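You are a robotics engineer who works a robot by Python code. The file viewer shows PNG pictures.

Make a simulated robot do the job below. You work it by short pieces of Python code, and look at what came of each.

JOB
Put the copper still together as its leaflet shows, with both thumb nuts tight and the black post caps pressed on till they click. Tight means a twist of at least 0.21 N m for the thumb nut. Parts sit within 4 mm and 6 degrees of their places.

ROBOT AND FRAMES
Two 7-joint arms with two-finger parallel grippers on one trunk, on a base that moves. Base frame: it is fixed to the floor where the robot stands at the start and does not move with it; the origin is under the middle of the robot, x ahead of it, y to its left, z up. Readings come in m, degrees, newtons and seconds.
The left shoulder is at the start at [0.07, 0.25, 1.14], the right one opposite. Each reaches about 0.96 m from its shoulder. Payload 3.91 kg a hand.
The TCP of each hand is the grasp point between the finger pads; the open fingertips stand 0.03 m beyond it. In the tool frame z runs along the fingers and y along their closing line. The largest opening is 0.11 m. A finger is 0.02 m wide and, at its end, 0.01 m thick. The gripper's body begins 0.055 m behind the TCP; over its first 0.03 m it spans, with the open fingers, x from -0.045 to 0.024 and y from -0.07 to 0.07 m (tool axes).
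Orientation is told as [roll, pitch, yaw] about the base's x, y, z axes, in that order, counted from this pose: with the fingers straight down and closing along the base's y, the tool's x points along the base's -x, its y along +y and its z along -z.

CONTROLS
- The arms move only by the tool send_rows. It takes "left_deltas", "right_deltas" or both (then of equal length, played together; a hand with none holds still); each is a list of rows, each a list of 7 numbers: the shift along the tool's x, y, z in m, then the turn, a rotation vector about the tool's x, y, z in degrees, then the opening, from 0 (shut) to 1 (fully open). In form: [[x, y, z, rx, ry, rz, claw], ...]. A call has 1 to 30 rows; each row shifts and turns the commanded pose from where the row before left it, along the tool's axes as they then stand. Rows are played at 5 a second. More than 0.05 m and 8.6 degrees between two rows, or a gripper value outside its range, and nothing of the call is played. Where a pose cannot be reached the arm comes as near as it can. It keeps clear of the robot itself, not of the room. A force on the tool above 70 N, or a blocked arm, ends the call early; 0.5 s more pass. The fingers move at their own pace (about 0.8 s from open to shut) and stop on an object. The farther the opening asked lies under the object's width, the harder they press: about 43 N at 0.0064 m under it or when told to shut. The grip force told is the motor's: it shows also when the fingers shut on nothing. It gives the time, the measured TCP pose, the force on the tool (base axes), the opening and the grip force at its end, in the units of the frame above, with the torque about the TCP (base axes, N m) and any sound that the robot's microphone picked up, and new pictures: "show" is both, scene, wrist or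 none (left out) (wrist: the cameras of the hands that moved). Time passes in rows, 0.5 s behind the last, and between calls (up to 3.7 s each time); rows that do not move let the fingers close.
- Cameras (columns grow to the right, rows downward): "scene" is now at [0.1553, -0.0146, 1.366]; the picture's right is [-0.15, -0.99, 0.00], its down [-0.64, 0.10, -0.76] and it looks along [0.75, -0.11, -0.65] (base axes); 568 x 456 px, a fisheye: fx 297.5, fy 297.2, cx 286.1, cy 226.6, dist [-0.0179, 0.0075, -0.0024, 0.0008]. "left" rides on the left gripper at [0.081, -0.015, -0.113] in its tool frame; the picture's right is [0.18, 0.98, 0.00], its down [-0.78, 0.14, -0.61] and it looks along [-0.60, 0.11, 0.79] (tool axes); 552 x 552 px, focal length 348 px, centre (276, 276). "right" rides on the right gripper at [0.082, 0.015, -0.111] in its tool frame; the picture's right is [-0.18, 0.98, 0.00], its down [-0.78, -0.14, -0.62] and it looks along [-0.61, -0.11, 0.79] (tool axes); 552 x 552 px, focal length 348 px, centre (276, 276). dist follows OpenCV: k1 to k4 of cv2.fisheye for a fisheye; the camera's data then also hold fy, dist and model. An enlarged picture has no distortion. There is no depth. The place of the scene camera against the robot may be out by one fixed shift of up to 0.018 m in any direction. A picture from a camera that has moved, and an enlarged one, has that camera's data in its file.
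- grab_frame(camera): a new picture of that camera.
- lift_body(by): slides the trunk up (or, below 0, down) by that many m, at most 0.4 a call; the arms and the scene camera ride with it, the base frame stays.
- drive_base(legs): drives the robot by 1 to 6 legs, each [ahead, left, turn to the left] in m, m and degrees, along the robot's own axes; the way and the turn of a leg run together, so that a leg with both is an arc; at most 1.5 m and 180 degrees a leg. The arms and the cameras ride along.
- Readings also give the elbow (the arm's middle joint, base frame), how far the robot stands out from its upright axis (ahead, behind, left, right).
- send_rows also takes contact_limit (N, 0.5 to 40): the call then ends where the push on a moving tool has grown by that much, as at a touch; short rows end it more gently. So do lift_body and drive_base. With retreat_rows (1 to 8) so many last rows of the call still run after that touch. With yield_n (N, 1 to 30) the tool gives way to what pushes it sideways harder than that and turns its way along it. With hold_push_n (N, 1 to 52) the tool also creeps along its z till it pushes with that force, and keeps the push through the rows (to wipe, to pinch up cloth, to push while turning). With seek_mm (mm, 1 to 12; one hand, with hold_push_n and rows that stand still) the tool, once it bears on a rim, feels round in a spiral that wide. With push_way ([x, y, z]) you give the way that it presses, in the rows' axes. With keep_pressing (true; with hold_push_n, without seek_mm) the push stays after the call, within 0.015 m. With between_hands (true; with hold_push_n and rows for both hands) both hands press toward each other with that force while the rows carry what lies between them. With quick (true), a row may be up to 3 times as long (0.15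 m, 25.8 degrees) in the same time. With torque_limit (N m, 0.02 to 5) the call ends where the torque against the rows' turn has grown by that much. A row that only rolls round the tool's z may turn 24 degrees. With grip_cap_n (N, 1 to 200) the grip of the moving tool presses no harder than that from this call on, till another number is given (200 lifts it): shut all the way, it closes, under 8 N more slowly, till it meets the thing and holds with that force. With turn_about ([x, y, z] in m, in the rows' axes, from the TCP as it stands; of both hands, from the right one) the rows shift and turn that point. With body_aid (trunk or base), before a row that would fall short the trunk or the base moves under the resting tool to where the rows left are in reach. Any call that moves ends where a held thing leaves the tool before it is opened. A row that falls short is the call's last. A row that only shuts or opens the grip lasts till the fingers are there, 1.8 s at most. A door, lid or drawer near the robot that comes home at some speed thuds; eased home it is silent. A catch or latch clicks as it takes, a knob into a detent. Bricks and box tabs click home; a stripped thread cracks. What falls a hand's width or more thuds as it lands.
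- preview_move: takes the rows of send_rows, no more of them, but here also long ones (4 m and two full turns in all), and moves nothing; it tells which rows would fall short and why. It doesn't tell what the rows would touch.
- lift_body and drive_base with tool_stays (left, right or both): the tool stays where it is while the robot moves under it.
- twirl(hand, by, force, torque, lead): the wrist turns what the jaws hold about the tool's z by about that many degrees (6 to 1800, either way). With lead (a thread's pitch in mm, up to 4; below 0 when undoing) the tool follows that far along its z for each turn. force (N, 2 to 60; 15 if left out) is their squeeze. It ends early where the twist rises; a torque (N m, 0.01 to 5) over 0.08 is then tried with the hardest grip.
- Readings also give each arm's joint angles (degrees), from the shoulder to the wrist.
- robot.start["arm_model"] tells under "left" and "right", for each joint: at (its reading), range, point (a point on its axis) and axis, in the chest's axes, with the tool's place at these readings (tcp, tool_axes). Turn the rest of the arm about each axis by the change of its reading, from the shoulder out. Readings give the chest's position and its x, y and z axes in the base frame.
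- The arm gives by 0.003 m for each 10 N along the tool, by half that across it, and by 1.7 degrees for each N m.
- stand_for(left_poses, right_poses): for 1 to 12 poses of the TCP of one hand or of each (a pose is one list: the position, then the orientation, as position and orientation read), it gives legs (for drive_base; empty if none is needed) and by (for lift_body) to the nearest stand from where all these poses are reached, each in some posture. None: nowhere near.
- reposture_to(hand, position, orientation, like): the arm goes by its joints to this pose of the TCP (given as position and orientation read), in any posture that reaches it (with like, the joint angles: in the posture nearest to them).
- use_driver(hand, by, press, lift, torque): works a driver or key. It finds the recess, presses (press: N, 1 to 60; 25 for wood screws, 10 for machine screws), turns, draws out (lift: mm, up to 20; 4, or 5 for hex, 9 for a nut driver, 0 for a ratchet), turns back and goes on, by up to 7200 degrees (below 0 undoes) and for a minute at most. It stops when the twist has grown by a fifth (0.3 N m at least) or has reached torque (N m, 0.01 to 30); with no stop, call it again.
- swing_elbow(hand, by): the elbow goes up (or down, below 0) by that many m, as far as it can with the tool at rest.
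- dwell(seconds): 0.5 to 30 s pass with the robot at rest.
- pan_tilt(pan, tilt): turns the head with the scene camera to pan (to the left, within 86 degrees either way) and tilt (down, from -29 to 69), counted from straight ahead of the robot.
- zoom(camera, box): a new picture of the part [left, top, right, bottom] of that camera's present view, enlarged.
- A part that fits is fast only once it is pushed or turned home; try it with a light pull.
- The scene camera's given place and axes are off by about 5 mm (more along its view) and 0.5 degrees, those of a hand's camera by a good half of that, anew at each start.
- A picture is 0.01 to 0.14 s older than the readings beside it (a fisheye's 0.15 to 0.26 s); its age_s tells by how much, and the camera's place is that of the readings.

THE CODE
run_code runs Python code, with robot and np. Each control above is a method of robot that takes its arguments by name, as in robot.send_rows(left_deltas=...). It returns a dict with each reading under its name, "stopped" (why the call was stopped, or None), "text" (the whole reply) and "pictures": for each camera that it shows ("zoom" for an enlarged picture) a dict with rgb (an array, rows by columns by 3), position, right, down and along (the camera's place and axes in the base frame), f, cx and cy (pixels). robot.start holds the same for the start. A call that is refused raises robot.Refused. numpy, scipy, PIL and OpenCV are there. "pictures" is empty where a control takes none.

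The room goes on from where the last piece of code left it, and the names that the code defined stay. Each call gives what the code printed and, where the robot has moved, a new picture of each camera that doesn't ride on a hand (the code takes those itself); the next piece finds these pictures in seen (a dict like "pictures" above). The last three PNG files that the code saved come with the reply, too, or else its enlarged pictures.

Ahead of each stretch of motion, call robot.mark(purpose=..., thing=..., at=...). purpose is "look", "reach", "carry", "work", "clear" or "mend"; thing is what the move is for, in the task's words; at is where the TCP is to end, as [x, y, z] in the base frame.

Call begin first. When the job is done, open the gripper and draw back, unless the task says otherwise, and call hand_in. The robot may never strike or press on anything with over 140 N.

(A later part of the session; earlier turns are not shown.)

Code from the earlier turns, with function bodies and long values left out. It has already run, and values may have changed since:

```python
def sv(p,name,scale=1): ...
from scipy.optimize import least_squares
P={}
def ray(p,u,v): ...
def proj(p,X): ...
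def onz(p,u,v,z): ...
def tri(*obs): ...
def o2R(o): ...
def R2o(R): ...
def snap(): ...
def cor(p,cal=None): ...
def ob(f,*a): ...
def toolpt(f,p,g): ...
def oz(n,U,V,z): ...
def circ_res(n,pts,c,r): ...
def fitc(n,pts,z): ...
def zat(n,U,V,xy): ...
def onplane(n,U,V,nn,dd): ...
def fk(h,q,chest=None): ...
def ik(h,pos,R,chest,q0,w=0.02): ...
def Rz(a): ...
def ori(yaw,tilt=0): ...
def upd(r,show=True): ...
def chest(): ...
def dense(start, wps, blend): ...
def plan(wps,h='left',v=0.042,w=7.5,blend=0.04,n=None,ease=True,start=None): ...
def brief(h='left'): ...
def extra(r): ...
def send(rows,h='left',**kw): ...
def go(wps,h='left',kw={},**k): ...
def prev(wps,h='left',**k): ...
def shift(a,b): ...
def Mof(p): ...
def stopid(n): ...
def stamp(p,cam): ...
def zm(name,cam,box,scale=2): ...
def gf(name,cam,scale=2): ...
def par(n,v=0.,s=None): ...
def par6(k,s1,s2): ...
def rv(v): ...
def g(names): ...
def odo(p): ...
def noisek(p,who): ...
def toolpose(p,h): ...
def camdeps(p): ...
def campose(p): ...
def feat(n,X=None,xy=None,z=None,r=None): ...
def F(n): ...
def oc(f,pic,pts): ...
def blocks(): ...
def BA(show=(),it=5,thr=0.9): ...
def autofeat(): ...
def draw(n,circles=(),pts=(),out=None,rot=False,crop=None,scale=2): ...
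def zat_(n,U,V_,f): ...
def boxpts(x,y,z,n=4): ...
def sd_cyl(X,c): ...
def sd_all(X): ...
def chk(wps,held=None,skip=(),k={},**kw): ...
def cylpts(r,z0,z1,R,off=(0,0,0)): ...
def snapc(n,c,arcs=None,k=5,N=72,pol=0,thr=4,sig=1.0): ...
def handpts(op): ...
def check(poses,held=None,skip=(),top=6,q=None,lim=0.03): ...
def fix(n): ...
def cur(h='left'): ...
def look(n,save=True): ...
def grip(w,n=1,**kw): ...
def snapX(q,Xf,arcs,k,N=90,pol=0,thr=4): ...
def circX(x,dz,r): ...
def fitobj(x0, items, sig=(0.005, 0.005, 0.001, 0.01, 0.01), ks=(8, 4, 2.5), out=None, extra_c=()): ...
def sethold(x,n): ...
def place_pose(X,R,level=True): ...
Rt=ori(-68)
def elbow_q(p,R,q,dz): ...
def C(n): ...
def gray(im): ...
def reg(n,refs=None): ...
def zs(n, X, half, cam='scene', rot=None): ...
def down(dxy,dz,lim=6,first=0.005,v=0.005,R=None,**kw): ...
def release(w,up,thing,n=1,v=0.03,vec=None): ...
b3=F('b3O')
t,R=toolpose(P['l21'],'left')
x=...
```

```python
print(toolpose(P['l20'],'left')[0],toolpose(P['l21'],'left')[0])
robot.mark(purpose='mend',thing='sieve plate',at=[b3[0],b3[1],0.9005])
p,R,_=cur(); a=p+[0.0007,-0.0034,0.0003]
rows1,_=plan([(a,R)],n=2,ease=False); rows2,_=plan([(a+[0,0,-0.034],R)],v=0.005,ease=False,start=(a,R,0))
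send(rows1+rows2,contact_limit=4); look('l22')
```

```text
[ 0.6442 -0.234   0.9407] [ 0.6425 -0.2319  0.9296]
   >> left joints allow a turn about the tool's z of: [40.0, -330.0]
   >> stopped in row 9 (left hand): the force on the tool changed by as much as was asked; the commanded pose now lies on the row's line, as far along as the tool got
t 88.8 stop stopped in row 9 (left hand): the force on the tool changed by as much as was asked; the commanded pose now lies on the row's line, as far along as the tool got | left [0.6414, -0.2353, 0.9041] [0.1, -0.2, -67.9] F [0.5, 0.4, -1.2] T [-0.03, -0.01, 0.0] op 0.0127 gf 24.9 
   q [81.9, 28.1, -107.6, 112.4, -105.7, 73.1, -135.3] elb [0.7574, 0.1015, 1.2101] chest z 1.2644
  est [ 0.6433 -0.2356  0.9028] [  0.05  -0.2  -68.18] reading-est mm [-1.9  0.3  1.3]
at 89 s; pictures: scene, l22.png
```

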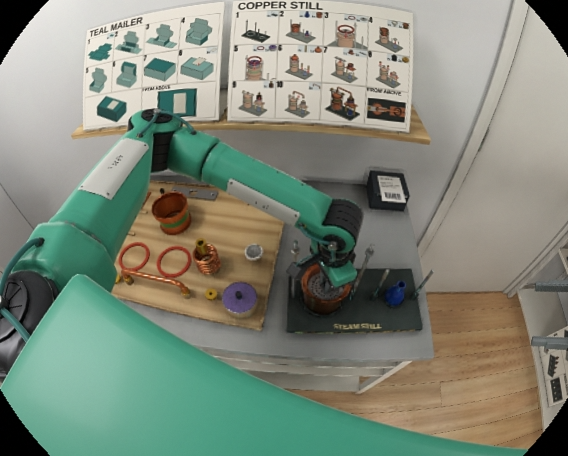

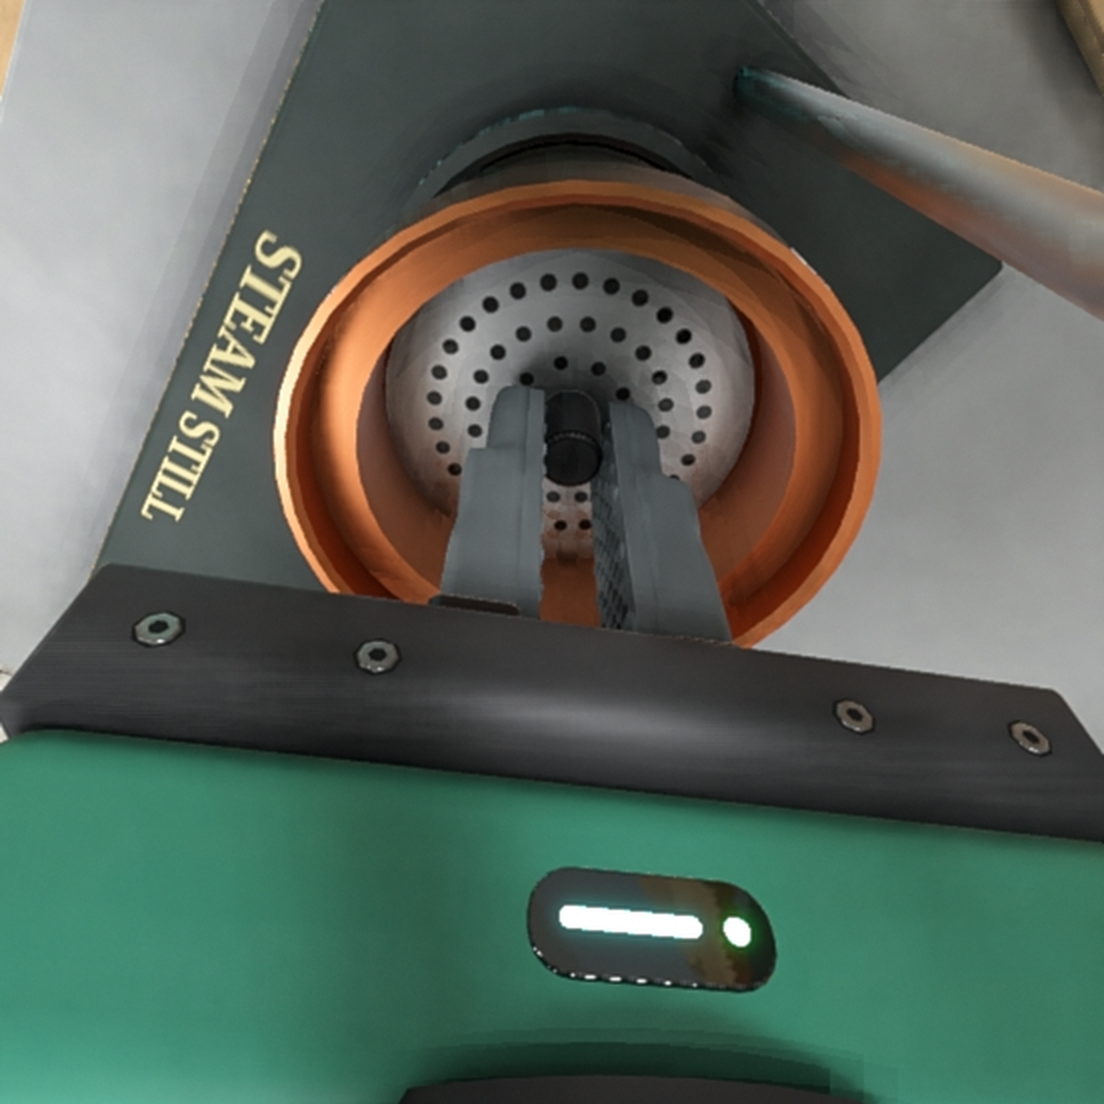

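```python
release(0.03,0.07,'sieve plate'); look('l23')
p,R,_=cur(); gR=F('gRO'); Rg=ori(-20)
wp=[([p[0],p[1],1.115],Rt,0.03),([0.74,0.12,1.03],ori(-28),0.05),([gR[0],gR[1],0.95],Rg,0.05),([gR[0],gR[1],0.857],Rg,0.05)]
k=dict(blend=[0.035,0.08,0.03]); chk(wp+[([gR[0],gR[1],0.839],Rg,0.068)],skip=[('finger','board')],k=dict(blend=[0.035,0.08,0.03,0.001]))
robot.mark(purpose='reach',thing='red gasket',at=[gR[0],gR[1],0.839])
go(wp,**k); look('l24'); draw('l24',['gRO','gRI'])
```

```text
>> left joints allow a turn about the tool's z of: [30.0, -310.0]
t 90.7 stop None | left [0.6403, -0.2338, 0.9736] [0.1, -0.1, -68.0] F [-0.1, 0.9, 1.2] T [0.0, 0.0, -0.01] op 0.0298 gf 0.1 
   q [87.4, 29.6, -103.3, 116.2, -98.9, 77.9, -135.3] elb [0.7599, 0.1096, 1.2458] chest z 1.2645
  est [ 0.6412 -0.2344  0.9717] [  0.16  -0.11 -68.11] reading-est mm [-0.9  0.6  1.9]
  clear: [(('body', 'coil'), 14, 18), (('body', 'rod2'), 15, 0), (('finger', 'rod1'), 16, 5), (('finger', 'coil'), 24, 18), (('body', 'rod2c'), 27, 0)] ik err 0.0 q [  78.   82. -116.  111. -108.   56. -140.] elb [0.59 0.42 1.24]
   19 rows: every row is in reach
   >> left joints allow a turn about the tool's z of: [30.0, -310.0]
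t 95.4 stop None | left [0.7555, 0.1703, 0.86] [0.2, -0.2, -19.7] F [-0.1, -0.6, -0.7] T [0.01, -0.05, 0.0] op 0.0501 gf 0.1 
   q [72.6, 84.2, -107.2, 113.8, -107.7, 59.4, -140.0] elb [0.5775, 0.4319, 1.2465] chest z 1.2672
   err mm [0.5 0.1 3. ] deg [ 0.12 -0.26  0.3 ] 19 rows
  est [0.7571 0.1698 0.8598] [  0.15  -0.28 -19.78] reading-est mm [-1.6  0.5  0.2]
at 95 s; pictures: scene, l23.png, l24.png
```

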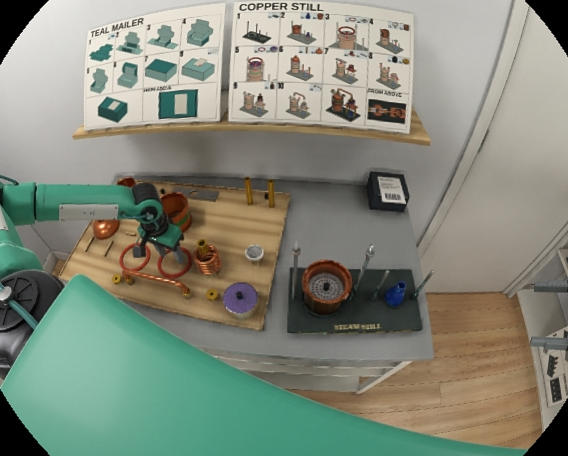

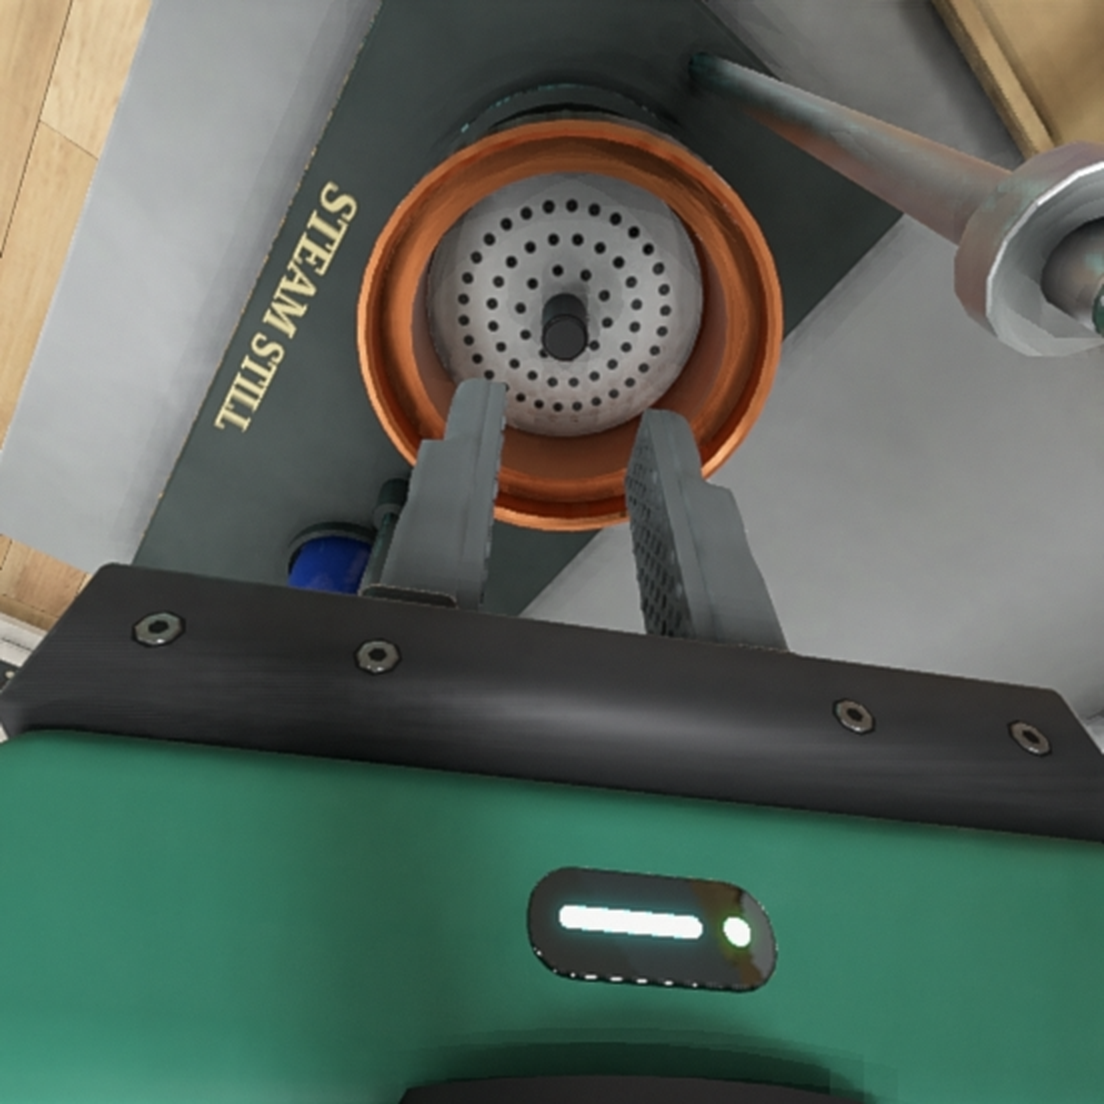

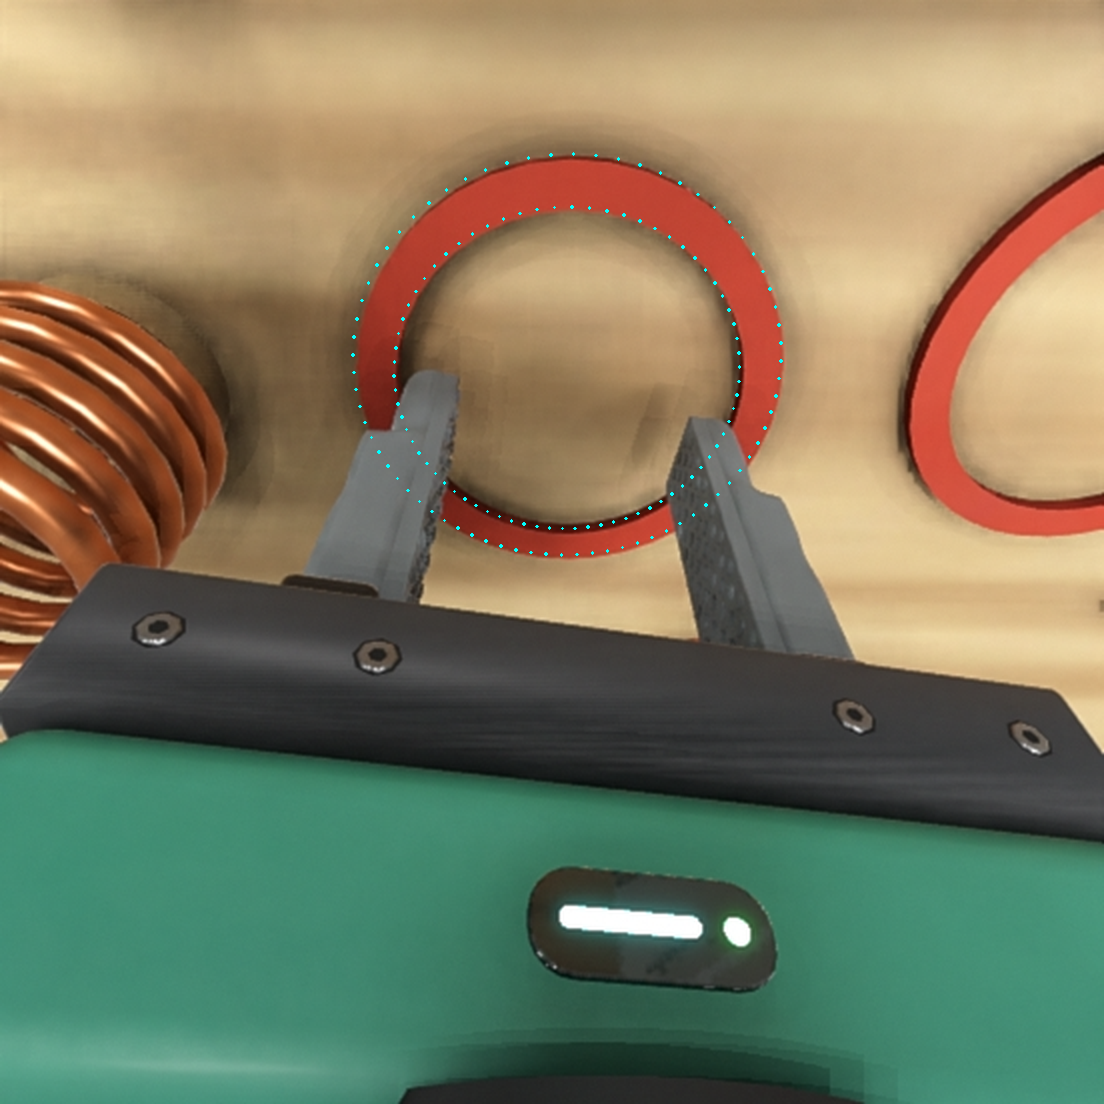

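```python
oc('gRO','l24',snapc('l24','gRO',[(45,280),(-40,0)],k=4,N=48)); oc('gRI','l24',snapc('l24','gRI',[(80,240)],k=4,N=48)); oc('gLO','l24',[(1050,535),(960,510)]); oc('b3O','l23',snapc('l23','b3O',[(-160,-115),(-80,-45),(0,50),(190,225)],k=2.5))
BA(['gRO','gRI'],thr=3.5); fix('l24'); gR=F('gRO'); p,R,_=cur()
down(gR[:2]-p[:2],p[2]-0.835,lim=3,R=Rg,first=0.008)
grip(0.072,2); look('l25')
```

```text
cost 533.6 n 1047 N 368
gRO       [0.7554 0.1703 0.8127 0.0517] [0.5 0.4 0.9 0.1]
gRI       [0.7554 0.1703 0.8127 0.0423] [0.5 0.4 0.9 0.1]
  est [0.7568 0.1692 0.8593] [  0.16  -0.27 -19.81] reading-est mm [-1.3  1.1  0.7]
   >> left joints allow a turn about the tool's z of: [30.0, -310.0]
   >> stopped in row 5 (left hand): the force on the tool changed by as much as was asked; the commanded pose now lies on the row's line, as far along as the tool got
t 97.2 stop stopped in row 5 (left hand): the force on the tool changed by as much as was asked; the commanded pose now lies on the row's line, as far along as the tool got | left [0.7534, 0.1706, 0.8389] [0.0, 0.4, -19.8] F [0.2, -0.1, 1.8] T [-0.04, -0.01, 0.0] op 0.0501 gf 0.1 
   q [70.3, 82.7, -107.9, 112.0, -108.4, 56.9, -139.6] elb [0.5842, 0.4293, 1.2339] chest z 1.2672
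   err mm [-2.   0.3  3.9] deg [0.14 0.38 0.2 ] 5 rows
   >> left joints allow a turn about the tool's z of: [30.0, -310.0]
t 102.5 stop None | left [0.7531, 0.1704, 0.8389] [0.0, 0.4, -19.8] F [0.9, 1.0, 2.6] T [-0.02, -0.04, 0.0] op 0.0656 gf 0.0 
   q [70.3, 82.7, -107.9, 112.0, -108.5, 57.0, -139.5] elb [0.5842, 0.4293, 1.2339] chest z 1.2672
  est [0.7528 0.1695 0.837 ] [  0.02   0.32 -19.85] reading-est mm [0.3 0.9 1.9]
at 103 s; pictures: scene, l25.png
```

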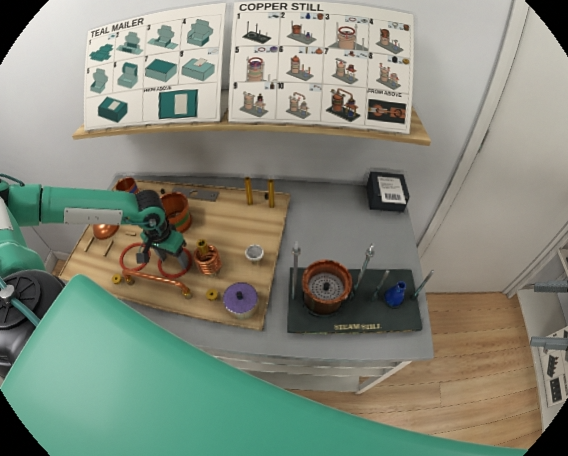

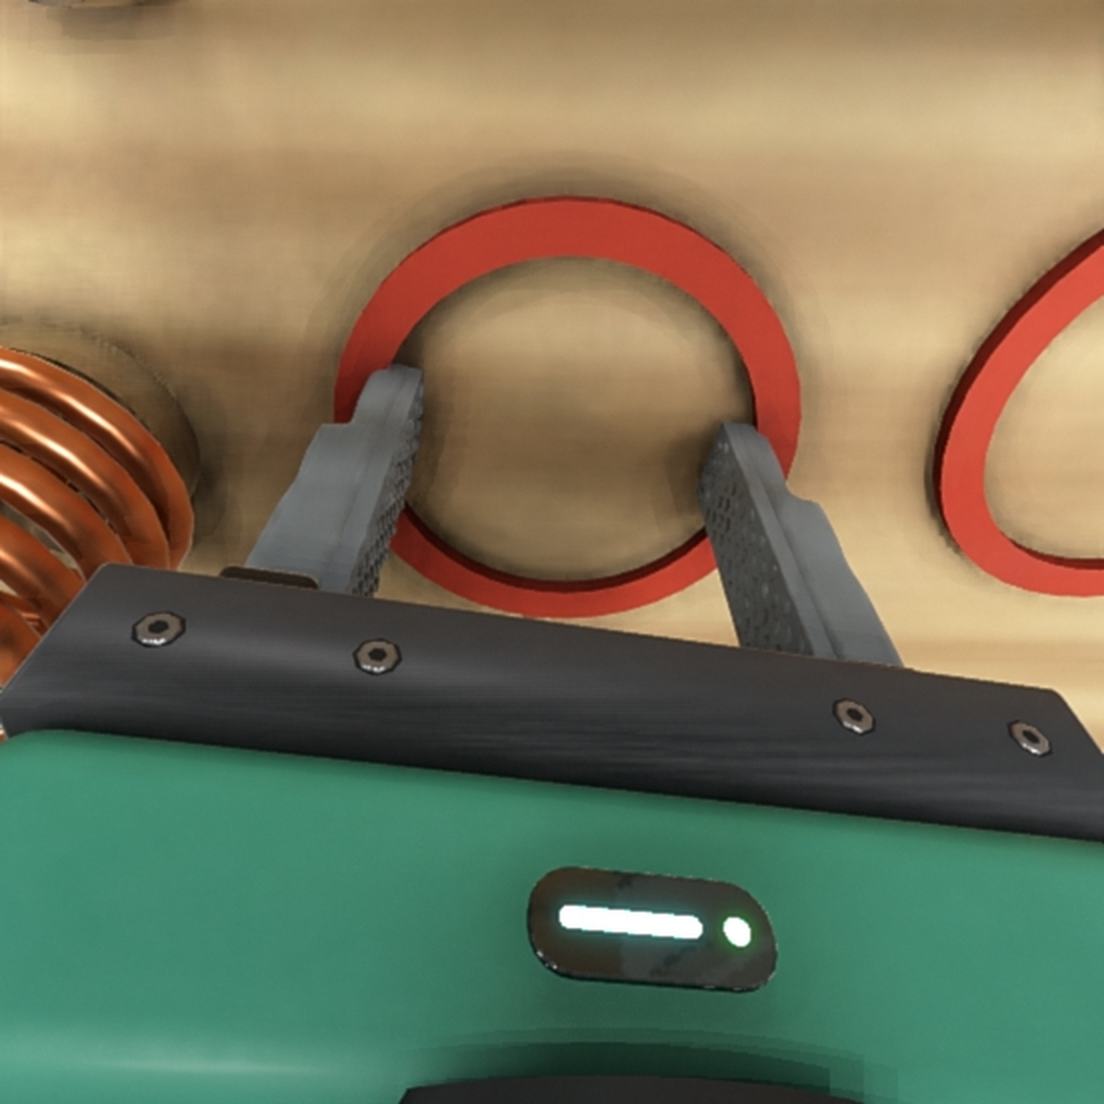

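```python
robot.mark(purpose='carry',thing='red gasket',at=[b3[0],b3[1],0.9255])
p,R,_=cur(); go([(p+[0,0,0.03],R)],v=0.012); look('l26')
```

```text
>> left joints allow a turn about the tool's z of: [30.0, -310.0]
t 104.1 stop None | left [0.751, 0.1701, 0.8687] [-0.1, 0.4, -19.7] F [-0.3, 0.7, 0.7] T [-0.01, -0.02, -0.01] op 0.0656 gf 0.0 
   q [72.1, 85.2, -105.6, 114.9, -106.8, 60.9, -140.6] elb [0.5712, 0.4372, 1.2463] chest z 1.2672
   err mm [-1.8  0.6  1.7] deg [-0.09  0.12  0.15] 5 rows
  est [0.7521 0.169  0.8673] [ -0.03   0.32 -19.8 ] reading-est mm [-1.1  1.1  1.4]
at 104 s; pictures: scene, l26.png
```

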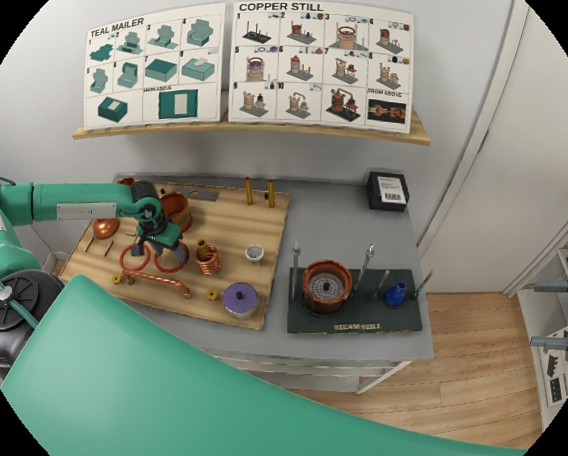

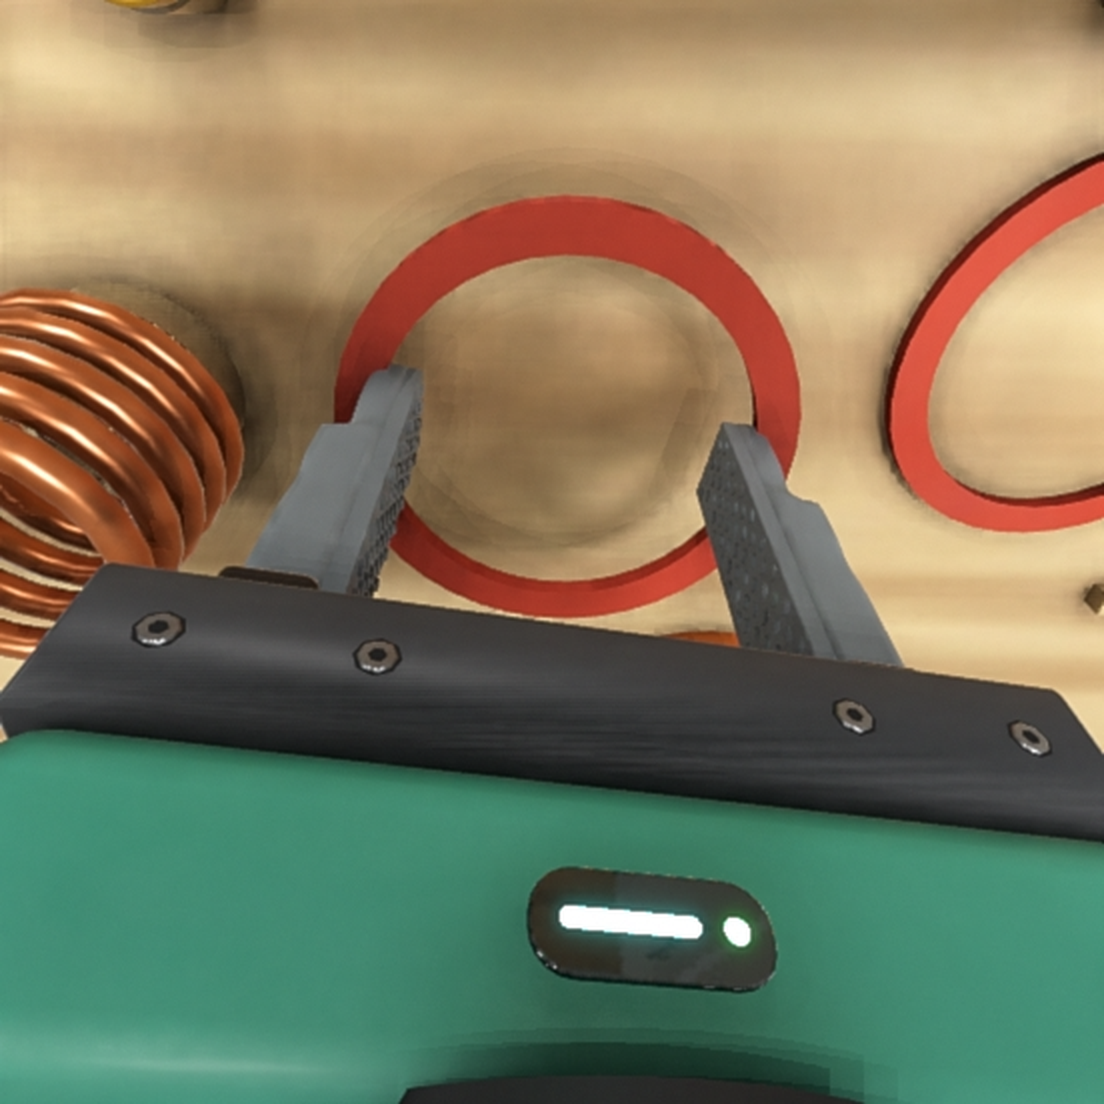

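```python
b3=F('b3O'); gk=cylpts(0.052,-0.03,-0.025,Rg); p,R,_=cur()
wp=[(p+[0,0,0.11],Rg),([0.70,-0.02,1.11],ori(-45)),([b3[0],b3[1],1.125],Rt),([b3[0],b3[1],0.941],Rt)]
k=dict(blend=[0.04,0.08,0.04]); chk(wp,gk,skip=[('held','board'),('held','boiler'),('finger','boiler')],k=k)
go(wp,**k); look('l27',False); zm('l27a','left',[145,60,425,340]); zs('s27',[b3[0],b3[1],0.92],50); zs('r27',[b3[0],b3[1],0.9],55,'right')
```

```text
clear: [(('body', 'rod2c'), 13, 18), (('held', 'rod2c'), 14, 14), (('held', 'rod2'), 15, 14), (('held', 'rod1c'), 17, 14), (('body', 'rod2'), 17, 16), (('held', 'rod1'), 19, 14)] ik err 0.0 q [  79.   30.  -99.  113. -105.   80. -137.] elb [0.75 0.12 1.2 ]
   19 rows: every row is in reach
   >> left joints allow a turn about the tool's z of: [30.0, -320.0]
t 111.2 stop None | left [0.6397, -0.2311, 0.9415] [0.0, 0.0, -68.1] F [-1.2, 0.7, 0.0] T [0.0, 0.02, -0.04] op 0.0656 gf 0.1 
   q [79.0, 30.4, -99.1, 115.2, -105.2, 81.1, -136.4] elb [0.7534, 0.1181, 1.1982] chest z 1.2672
   err mm [-2.   1.1  0.5] deg [ 0.   0.  -0.1] 19 rows
  est [ 0.6407 -0.2301  0.9398] [  0.03   0.33 -68.21] reading-est mm [-1.  -1.   1.7]
  reg s27 (np.int64(46), 's9', array([ 1.8929, -3.9923], dtype=float32))
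  reg r27 (np.int64(25), 'r5a', array([ 0.1325, -0.1719], dtype=float32))
at 113 s; pictures: scene, l27a.png, s27.png, r27.png
```

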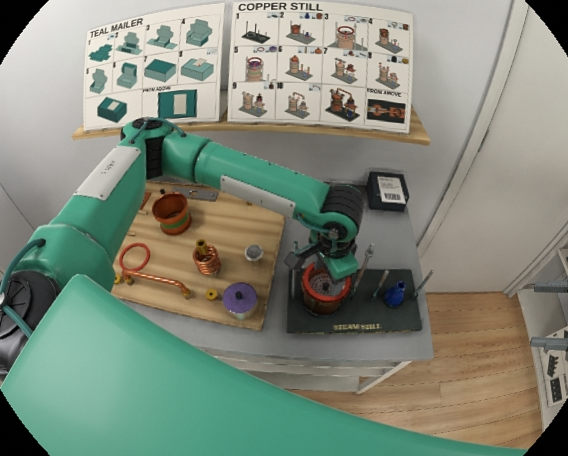

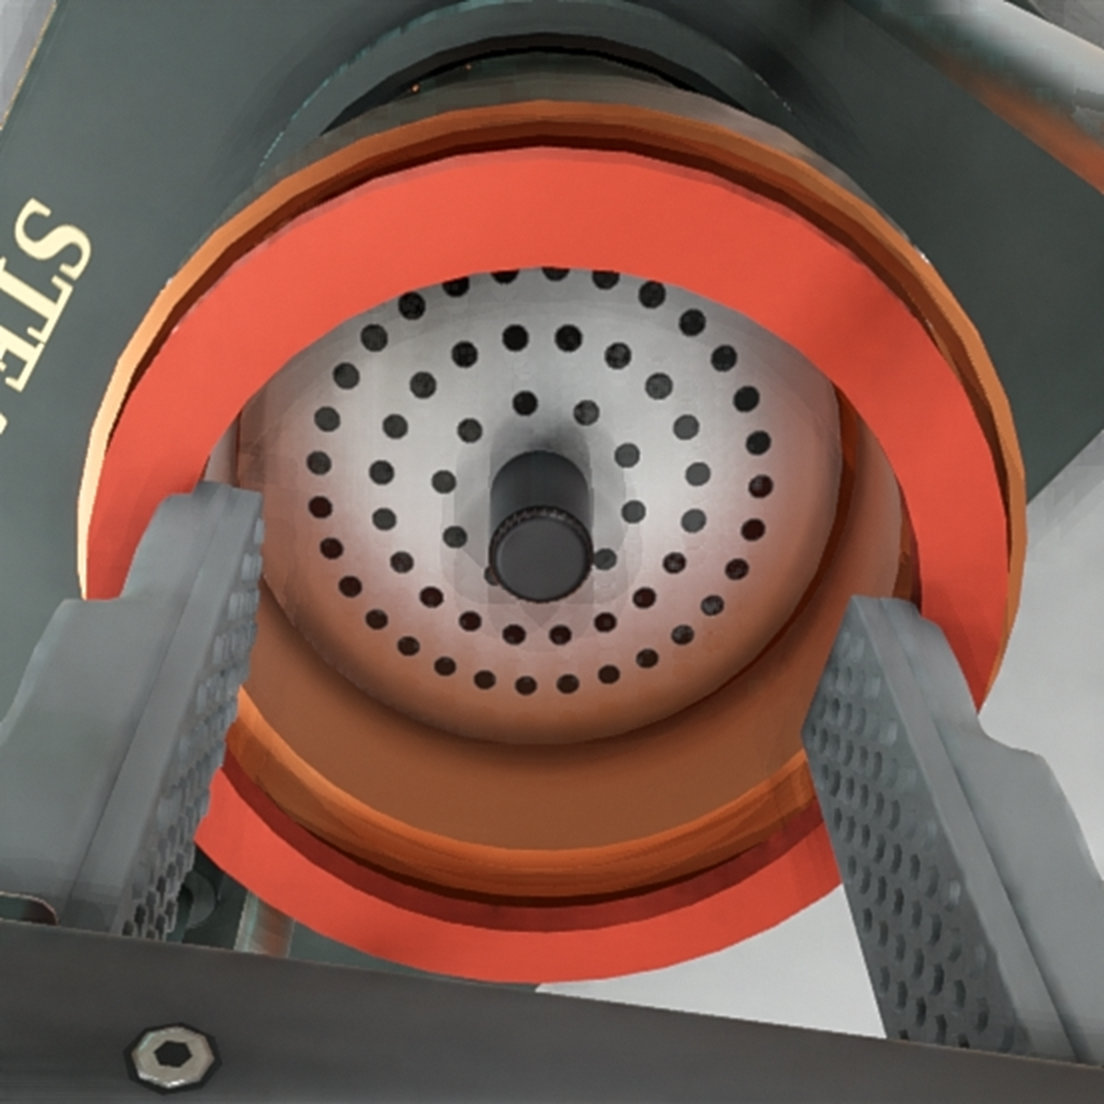

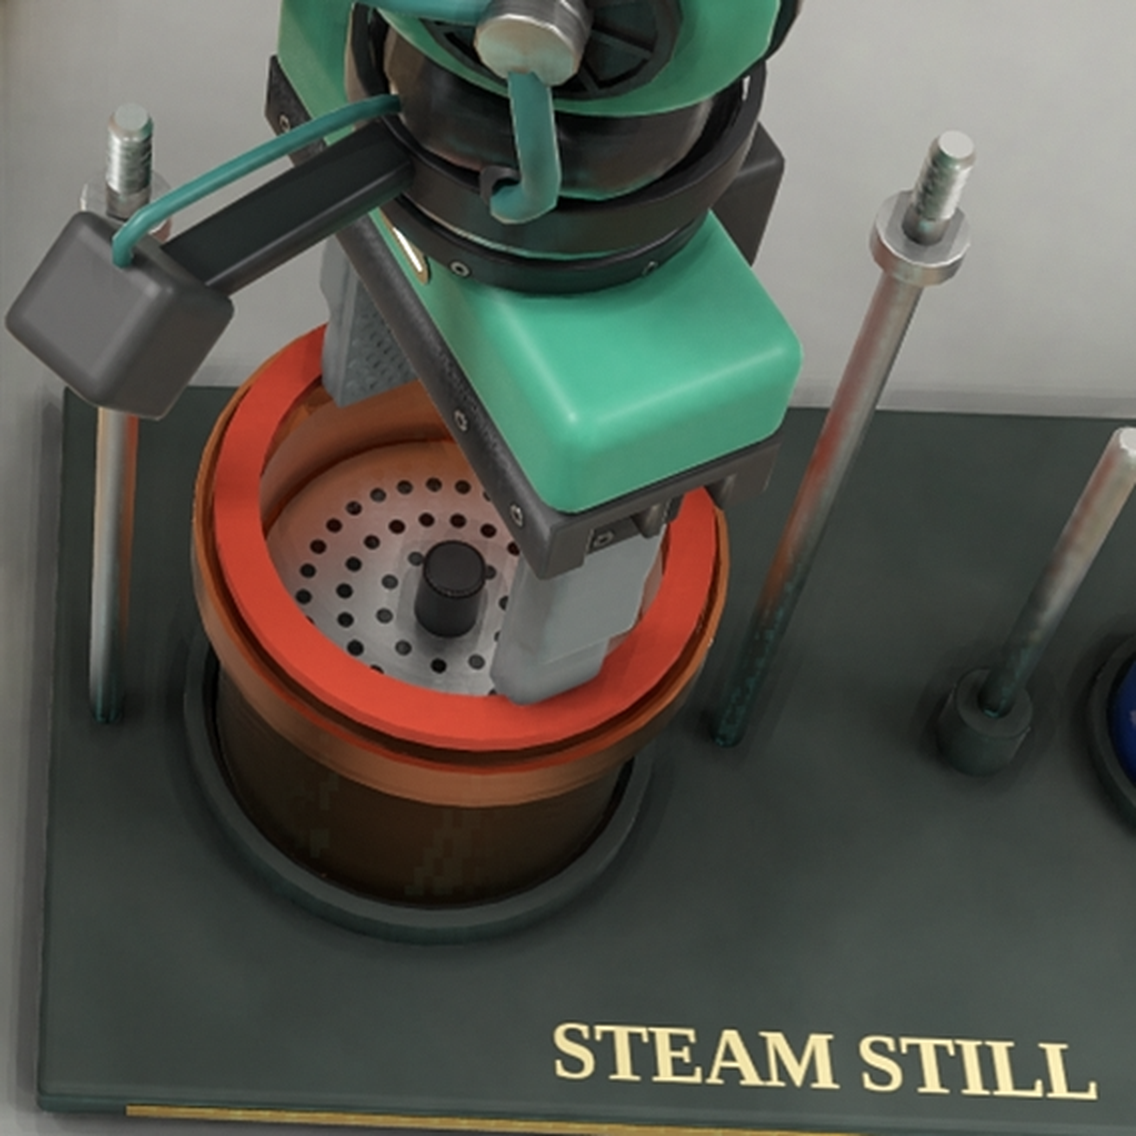

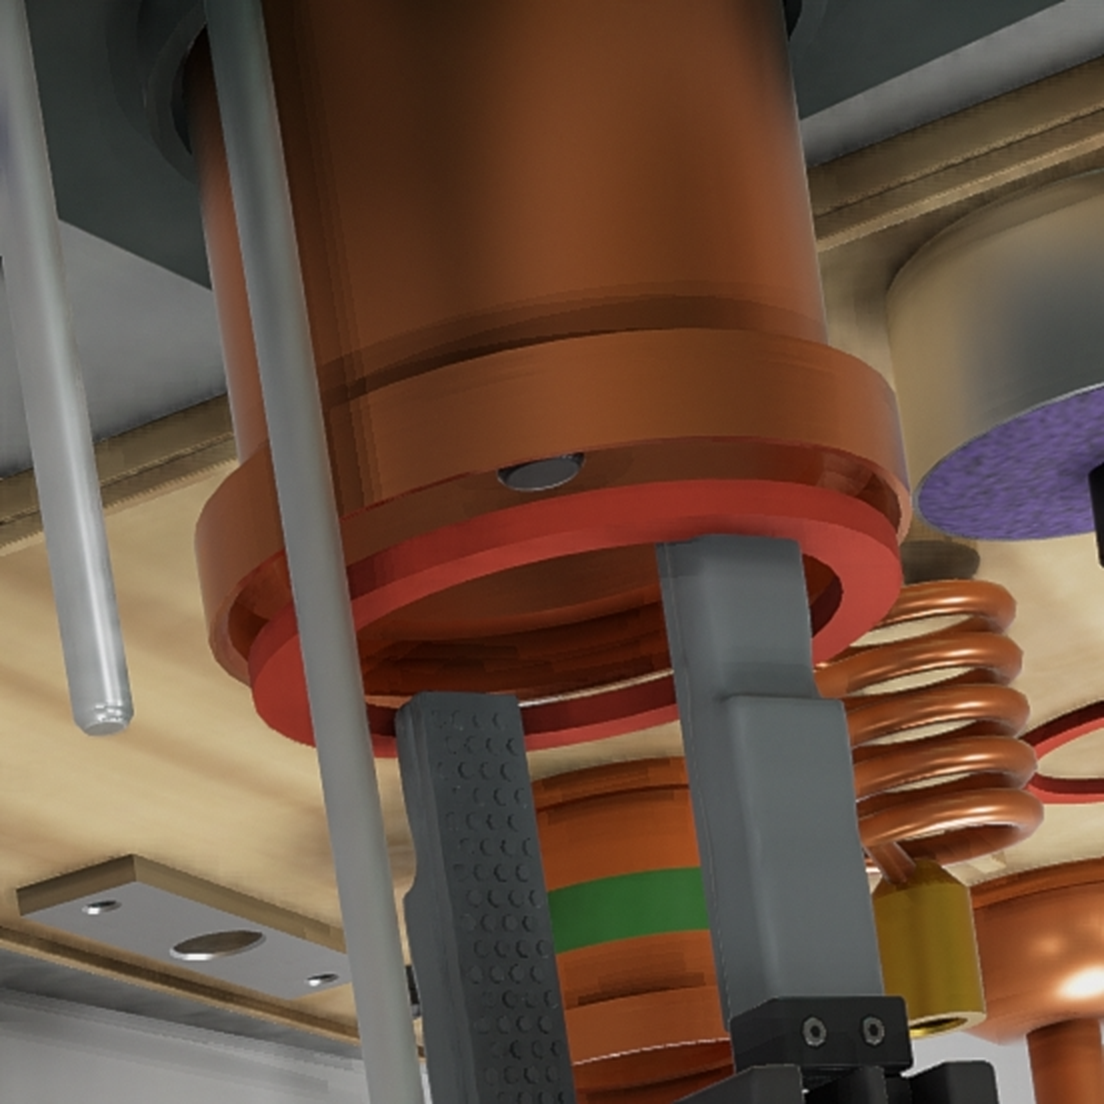

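```python
def C(n):
    q=dict(P[n]); src=P[n]
    if 'reg' in q: ref,sh=q['reg']; src=P[ref]; q['cx']=q['cx']+sh[0]; q['cy']=q['cy']+sh[1]
    t,M=campose(src); q['position']=t+q.get('dt',0); q['right'],q['down'],q['along']=M.T; return q
def align(n,circles=(),points=(),sig=0.001):
    # shift the camera (3 DoF) so that known circles/points fall on the clicked pixels
    P[n]['dt']=np.zeros(3); q=C(n); p0=q['position'].copy(); aa=np.linspace(0,2*np.pi,1440)
    def res(d):
        q['position']=p0+d; r=[]
        for c,pts in circles:
            c=F(c) if isinstance(c,str) else c; U=proj(q,np.c_[c[0]+c[3]*np.cos(aa),c[1]+c[3]*np.sin(aa),np.full(len(aa),c[2])])
            for uv in np.array(pts)/2:
                j=min(np.linalg.norm(U-uv,axis=1).argmin(),len(aa)-2); t=U[j+1]-U[j]; t/=np.linalg.norm(t); r.append((U[j]-uv)@[t[1],-t[0]])
        for X,U_,V_ in points: r+=list(proj(q,F(X)[:3] if isinstance(X,str) else np.array(X))-[U_/2,V_/2])
        return np.r_[r,d/sig]
    s=least_squares(res,np.zeros(3),loss='soft_l1',x_scale=0.001,diff_step=None); P[n]['dt']=s.x; print('  align',n,(s.x*1e3).round(1),'rms',np.sqrt(np.mean(s.fun[:-3]**2)).round(2))
align('l27a',[('b3O',[(77,530),(1027,520),(550,99),(130,340),(980,345),(300,171),(800,160)])])
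align('s27',[('b3O',[(193,520),(729,560),(480,772),(300,715),(640,723)])],[('rod1',130,117),('rod2',955,143)])
align('r27',[('b3O',[(210,640),(912,505),(720,436),(500,464)])],[('post1',103,726)])
t,R=toolpose(P['l27'],'left')
x=fitobj(t+[0,0,-0.025],[('l27a',0,0.0517,[(88,560),(1008,560),(550,983),(300,912),(780,925)],'pts'),('l27a',0,0.0423,[(550,267),(300,352),(800,355),(550,932),(300,856),(780,866)],'pts'),('s27',0,0.0517,[(214,500),(718,545),(260,375)],'pts'),('s27',0,0.0423,[(260,500),(450,695),(300,622),(662,570)],'pts'),('s27',-0.004,0.0517,[(480,751),(320,702),(620,716)],'pts'),('r27',0,0.0517,[(252,692),(902,565),(400,757),(600,736)],'pts'),('r27',-0.004,0.0517,[(720,479),(500,506),(850,500)],'pts')],sig=(.004,.004,.003,.03,.03),ks=(8,3),extra_c=['b3O'])
print(F('b3O')[:2]-x[:2])
```

```text
align l27a [-0.5 -0.7  0.4] rms 0.64
  align s27 [ 0.9 -0.8 -3.1] rms 1.06
  align r27 [0.5 0.8 0.1] rms 0.9
  fit [ 0.6406 -0.232   0.9149] tilt [-0.17 -0.81] sd [0.2 0.1 0.2] [0.3 0.3] n [5, 6, 3, 4, 3, 4, 3] rms 1.81
[ 0.0011 -0.0002]
at 113 s; pictures: l27a.png, s27.png, r27.png
```

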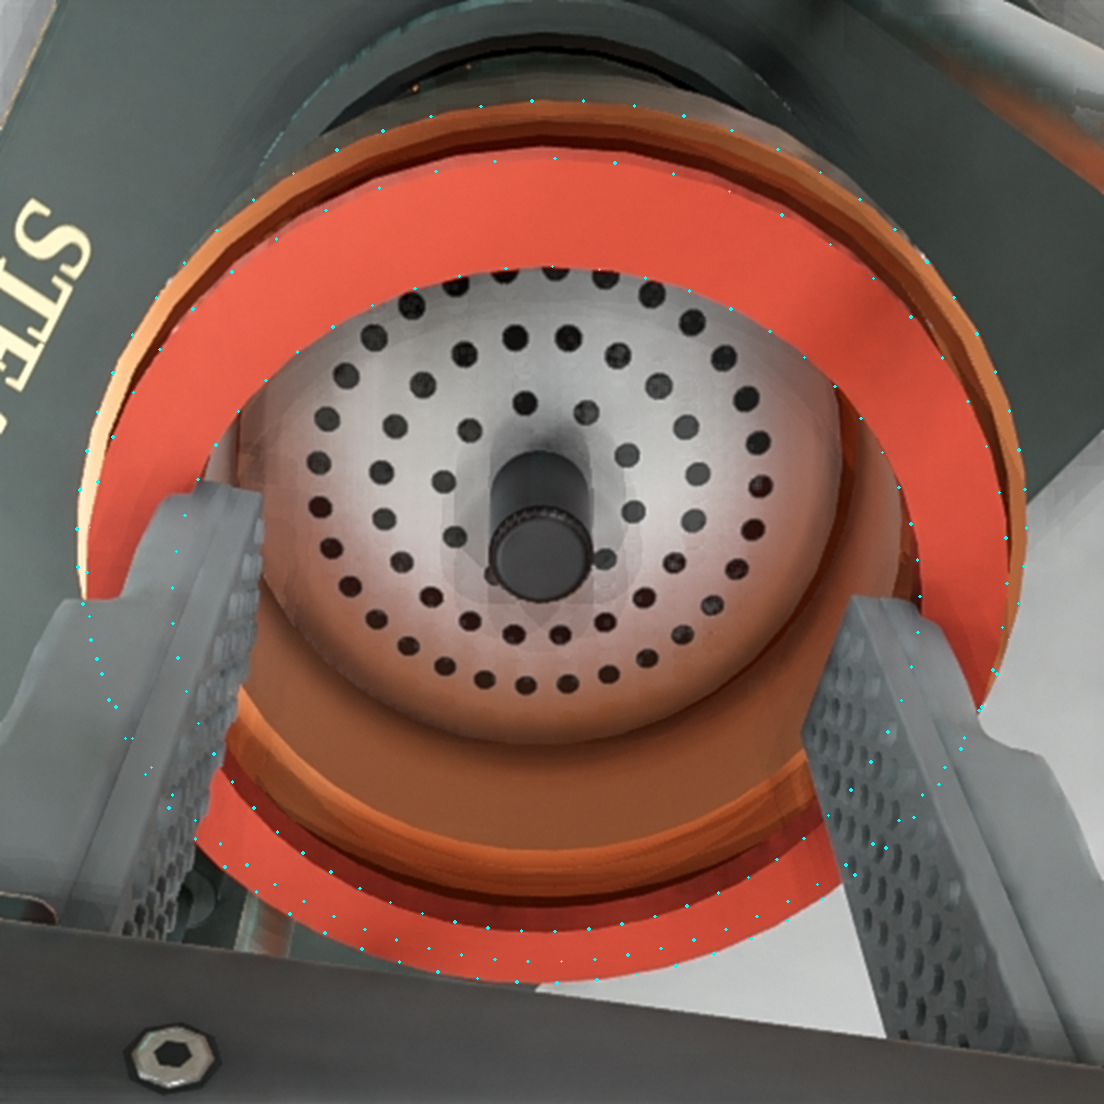

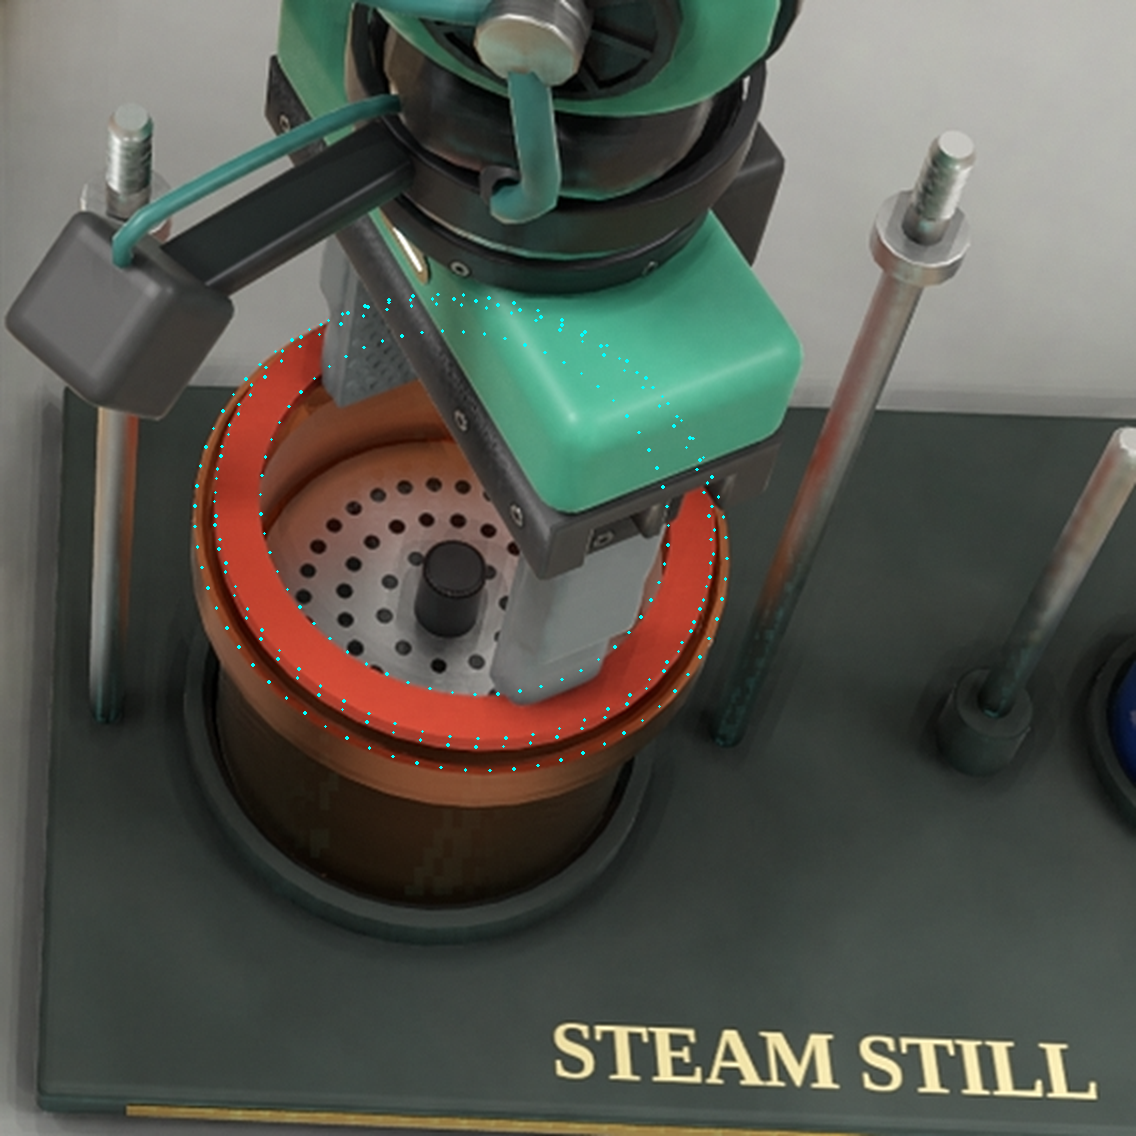

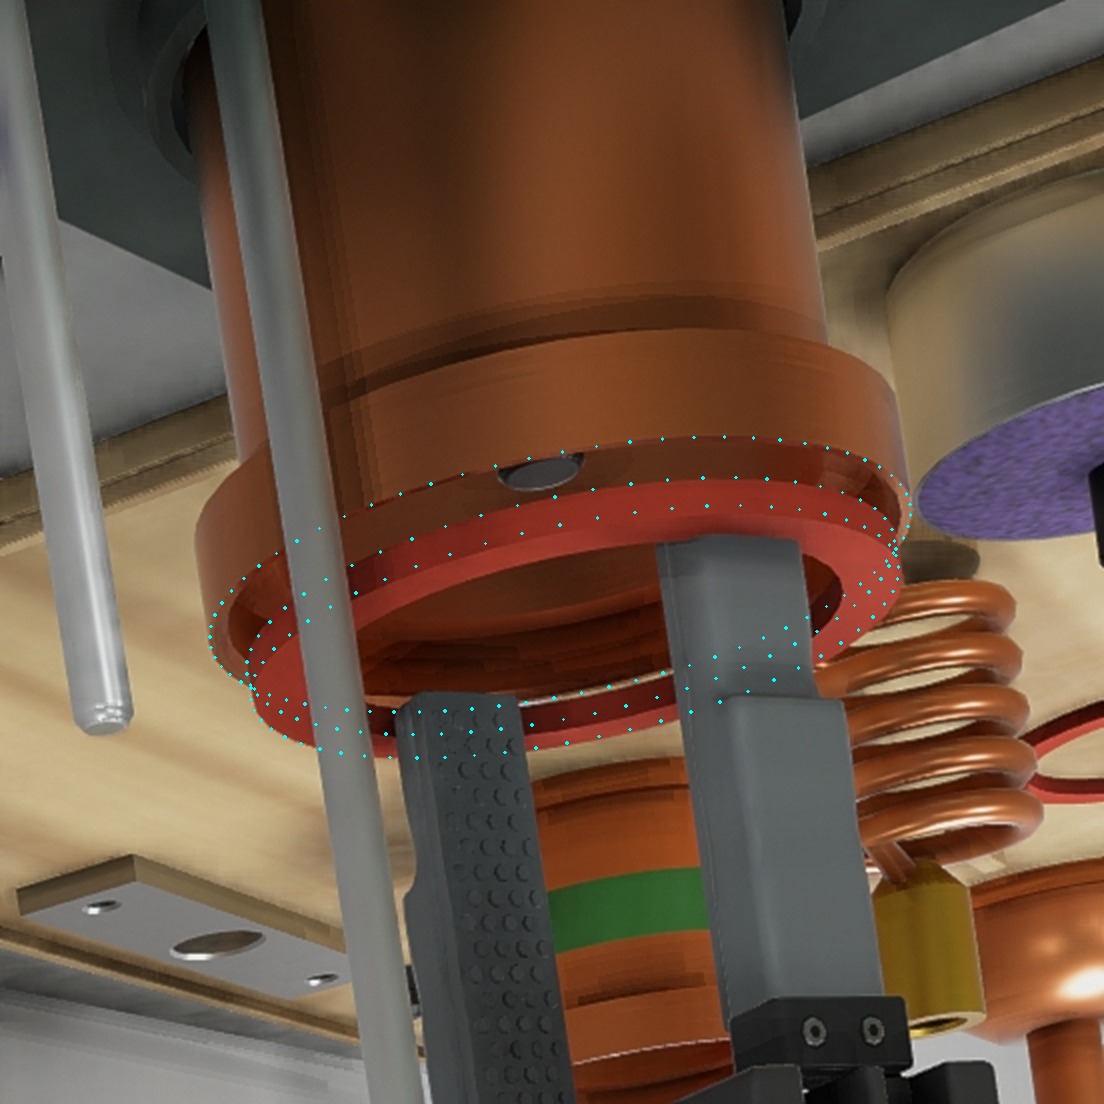

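```python
down([0.001,-0.0002],0.02,lim=5,first=0.003,v=0.004); look('l28')
```

```text
>> left joints allow a turn about the tool's z of: [30.0, -330.0]
   >> stopped in row 6 (left hand): the force on the tool changed by as much as was asked; the commanded pose now lies on the row's line, as far along as the tool got
t 116.9 stop stopped in row 6 (left hand): the force on the tool changed by as much as was asked; the commanded pose now lies on the row's line, as far along as the tool got | left [0.6424, -0.2274, 0.9262] [0.0, 0.1, -68.1] F [-0.3, 0.2, -1.1] T [0.0, -0.01, 0.0] op 0.0656 gf 0.0 
   q [77.7, 30.6, -100.0, 114.2, -106.7, 79.9, -137.1] elb [0.7551, 0.1168, 1.1889] chest z 1.2671
   err mm [0.7 2.9 6.4] deg [-0.23 -0.06  0.11] 6 rows
  est [ 0.6426 -0.2283  0.9257] [  0.02   0.21 -68.22] reading-est mm [-0.2  0.9  0.5]
at 117 s; pictures: scene, l28.png
```

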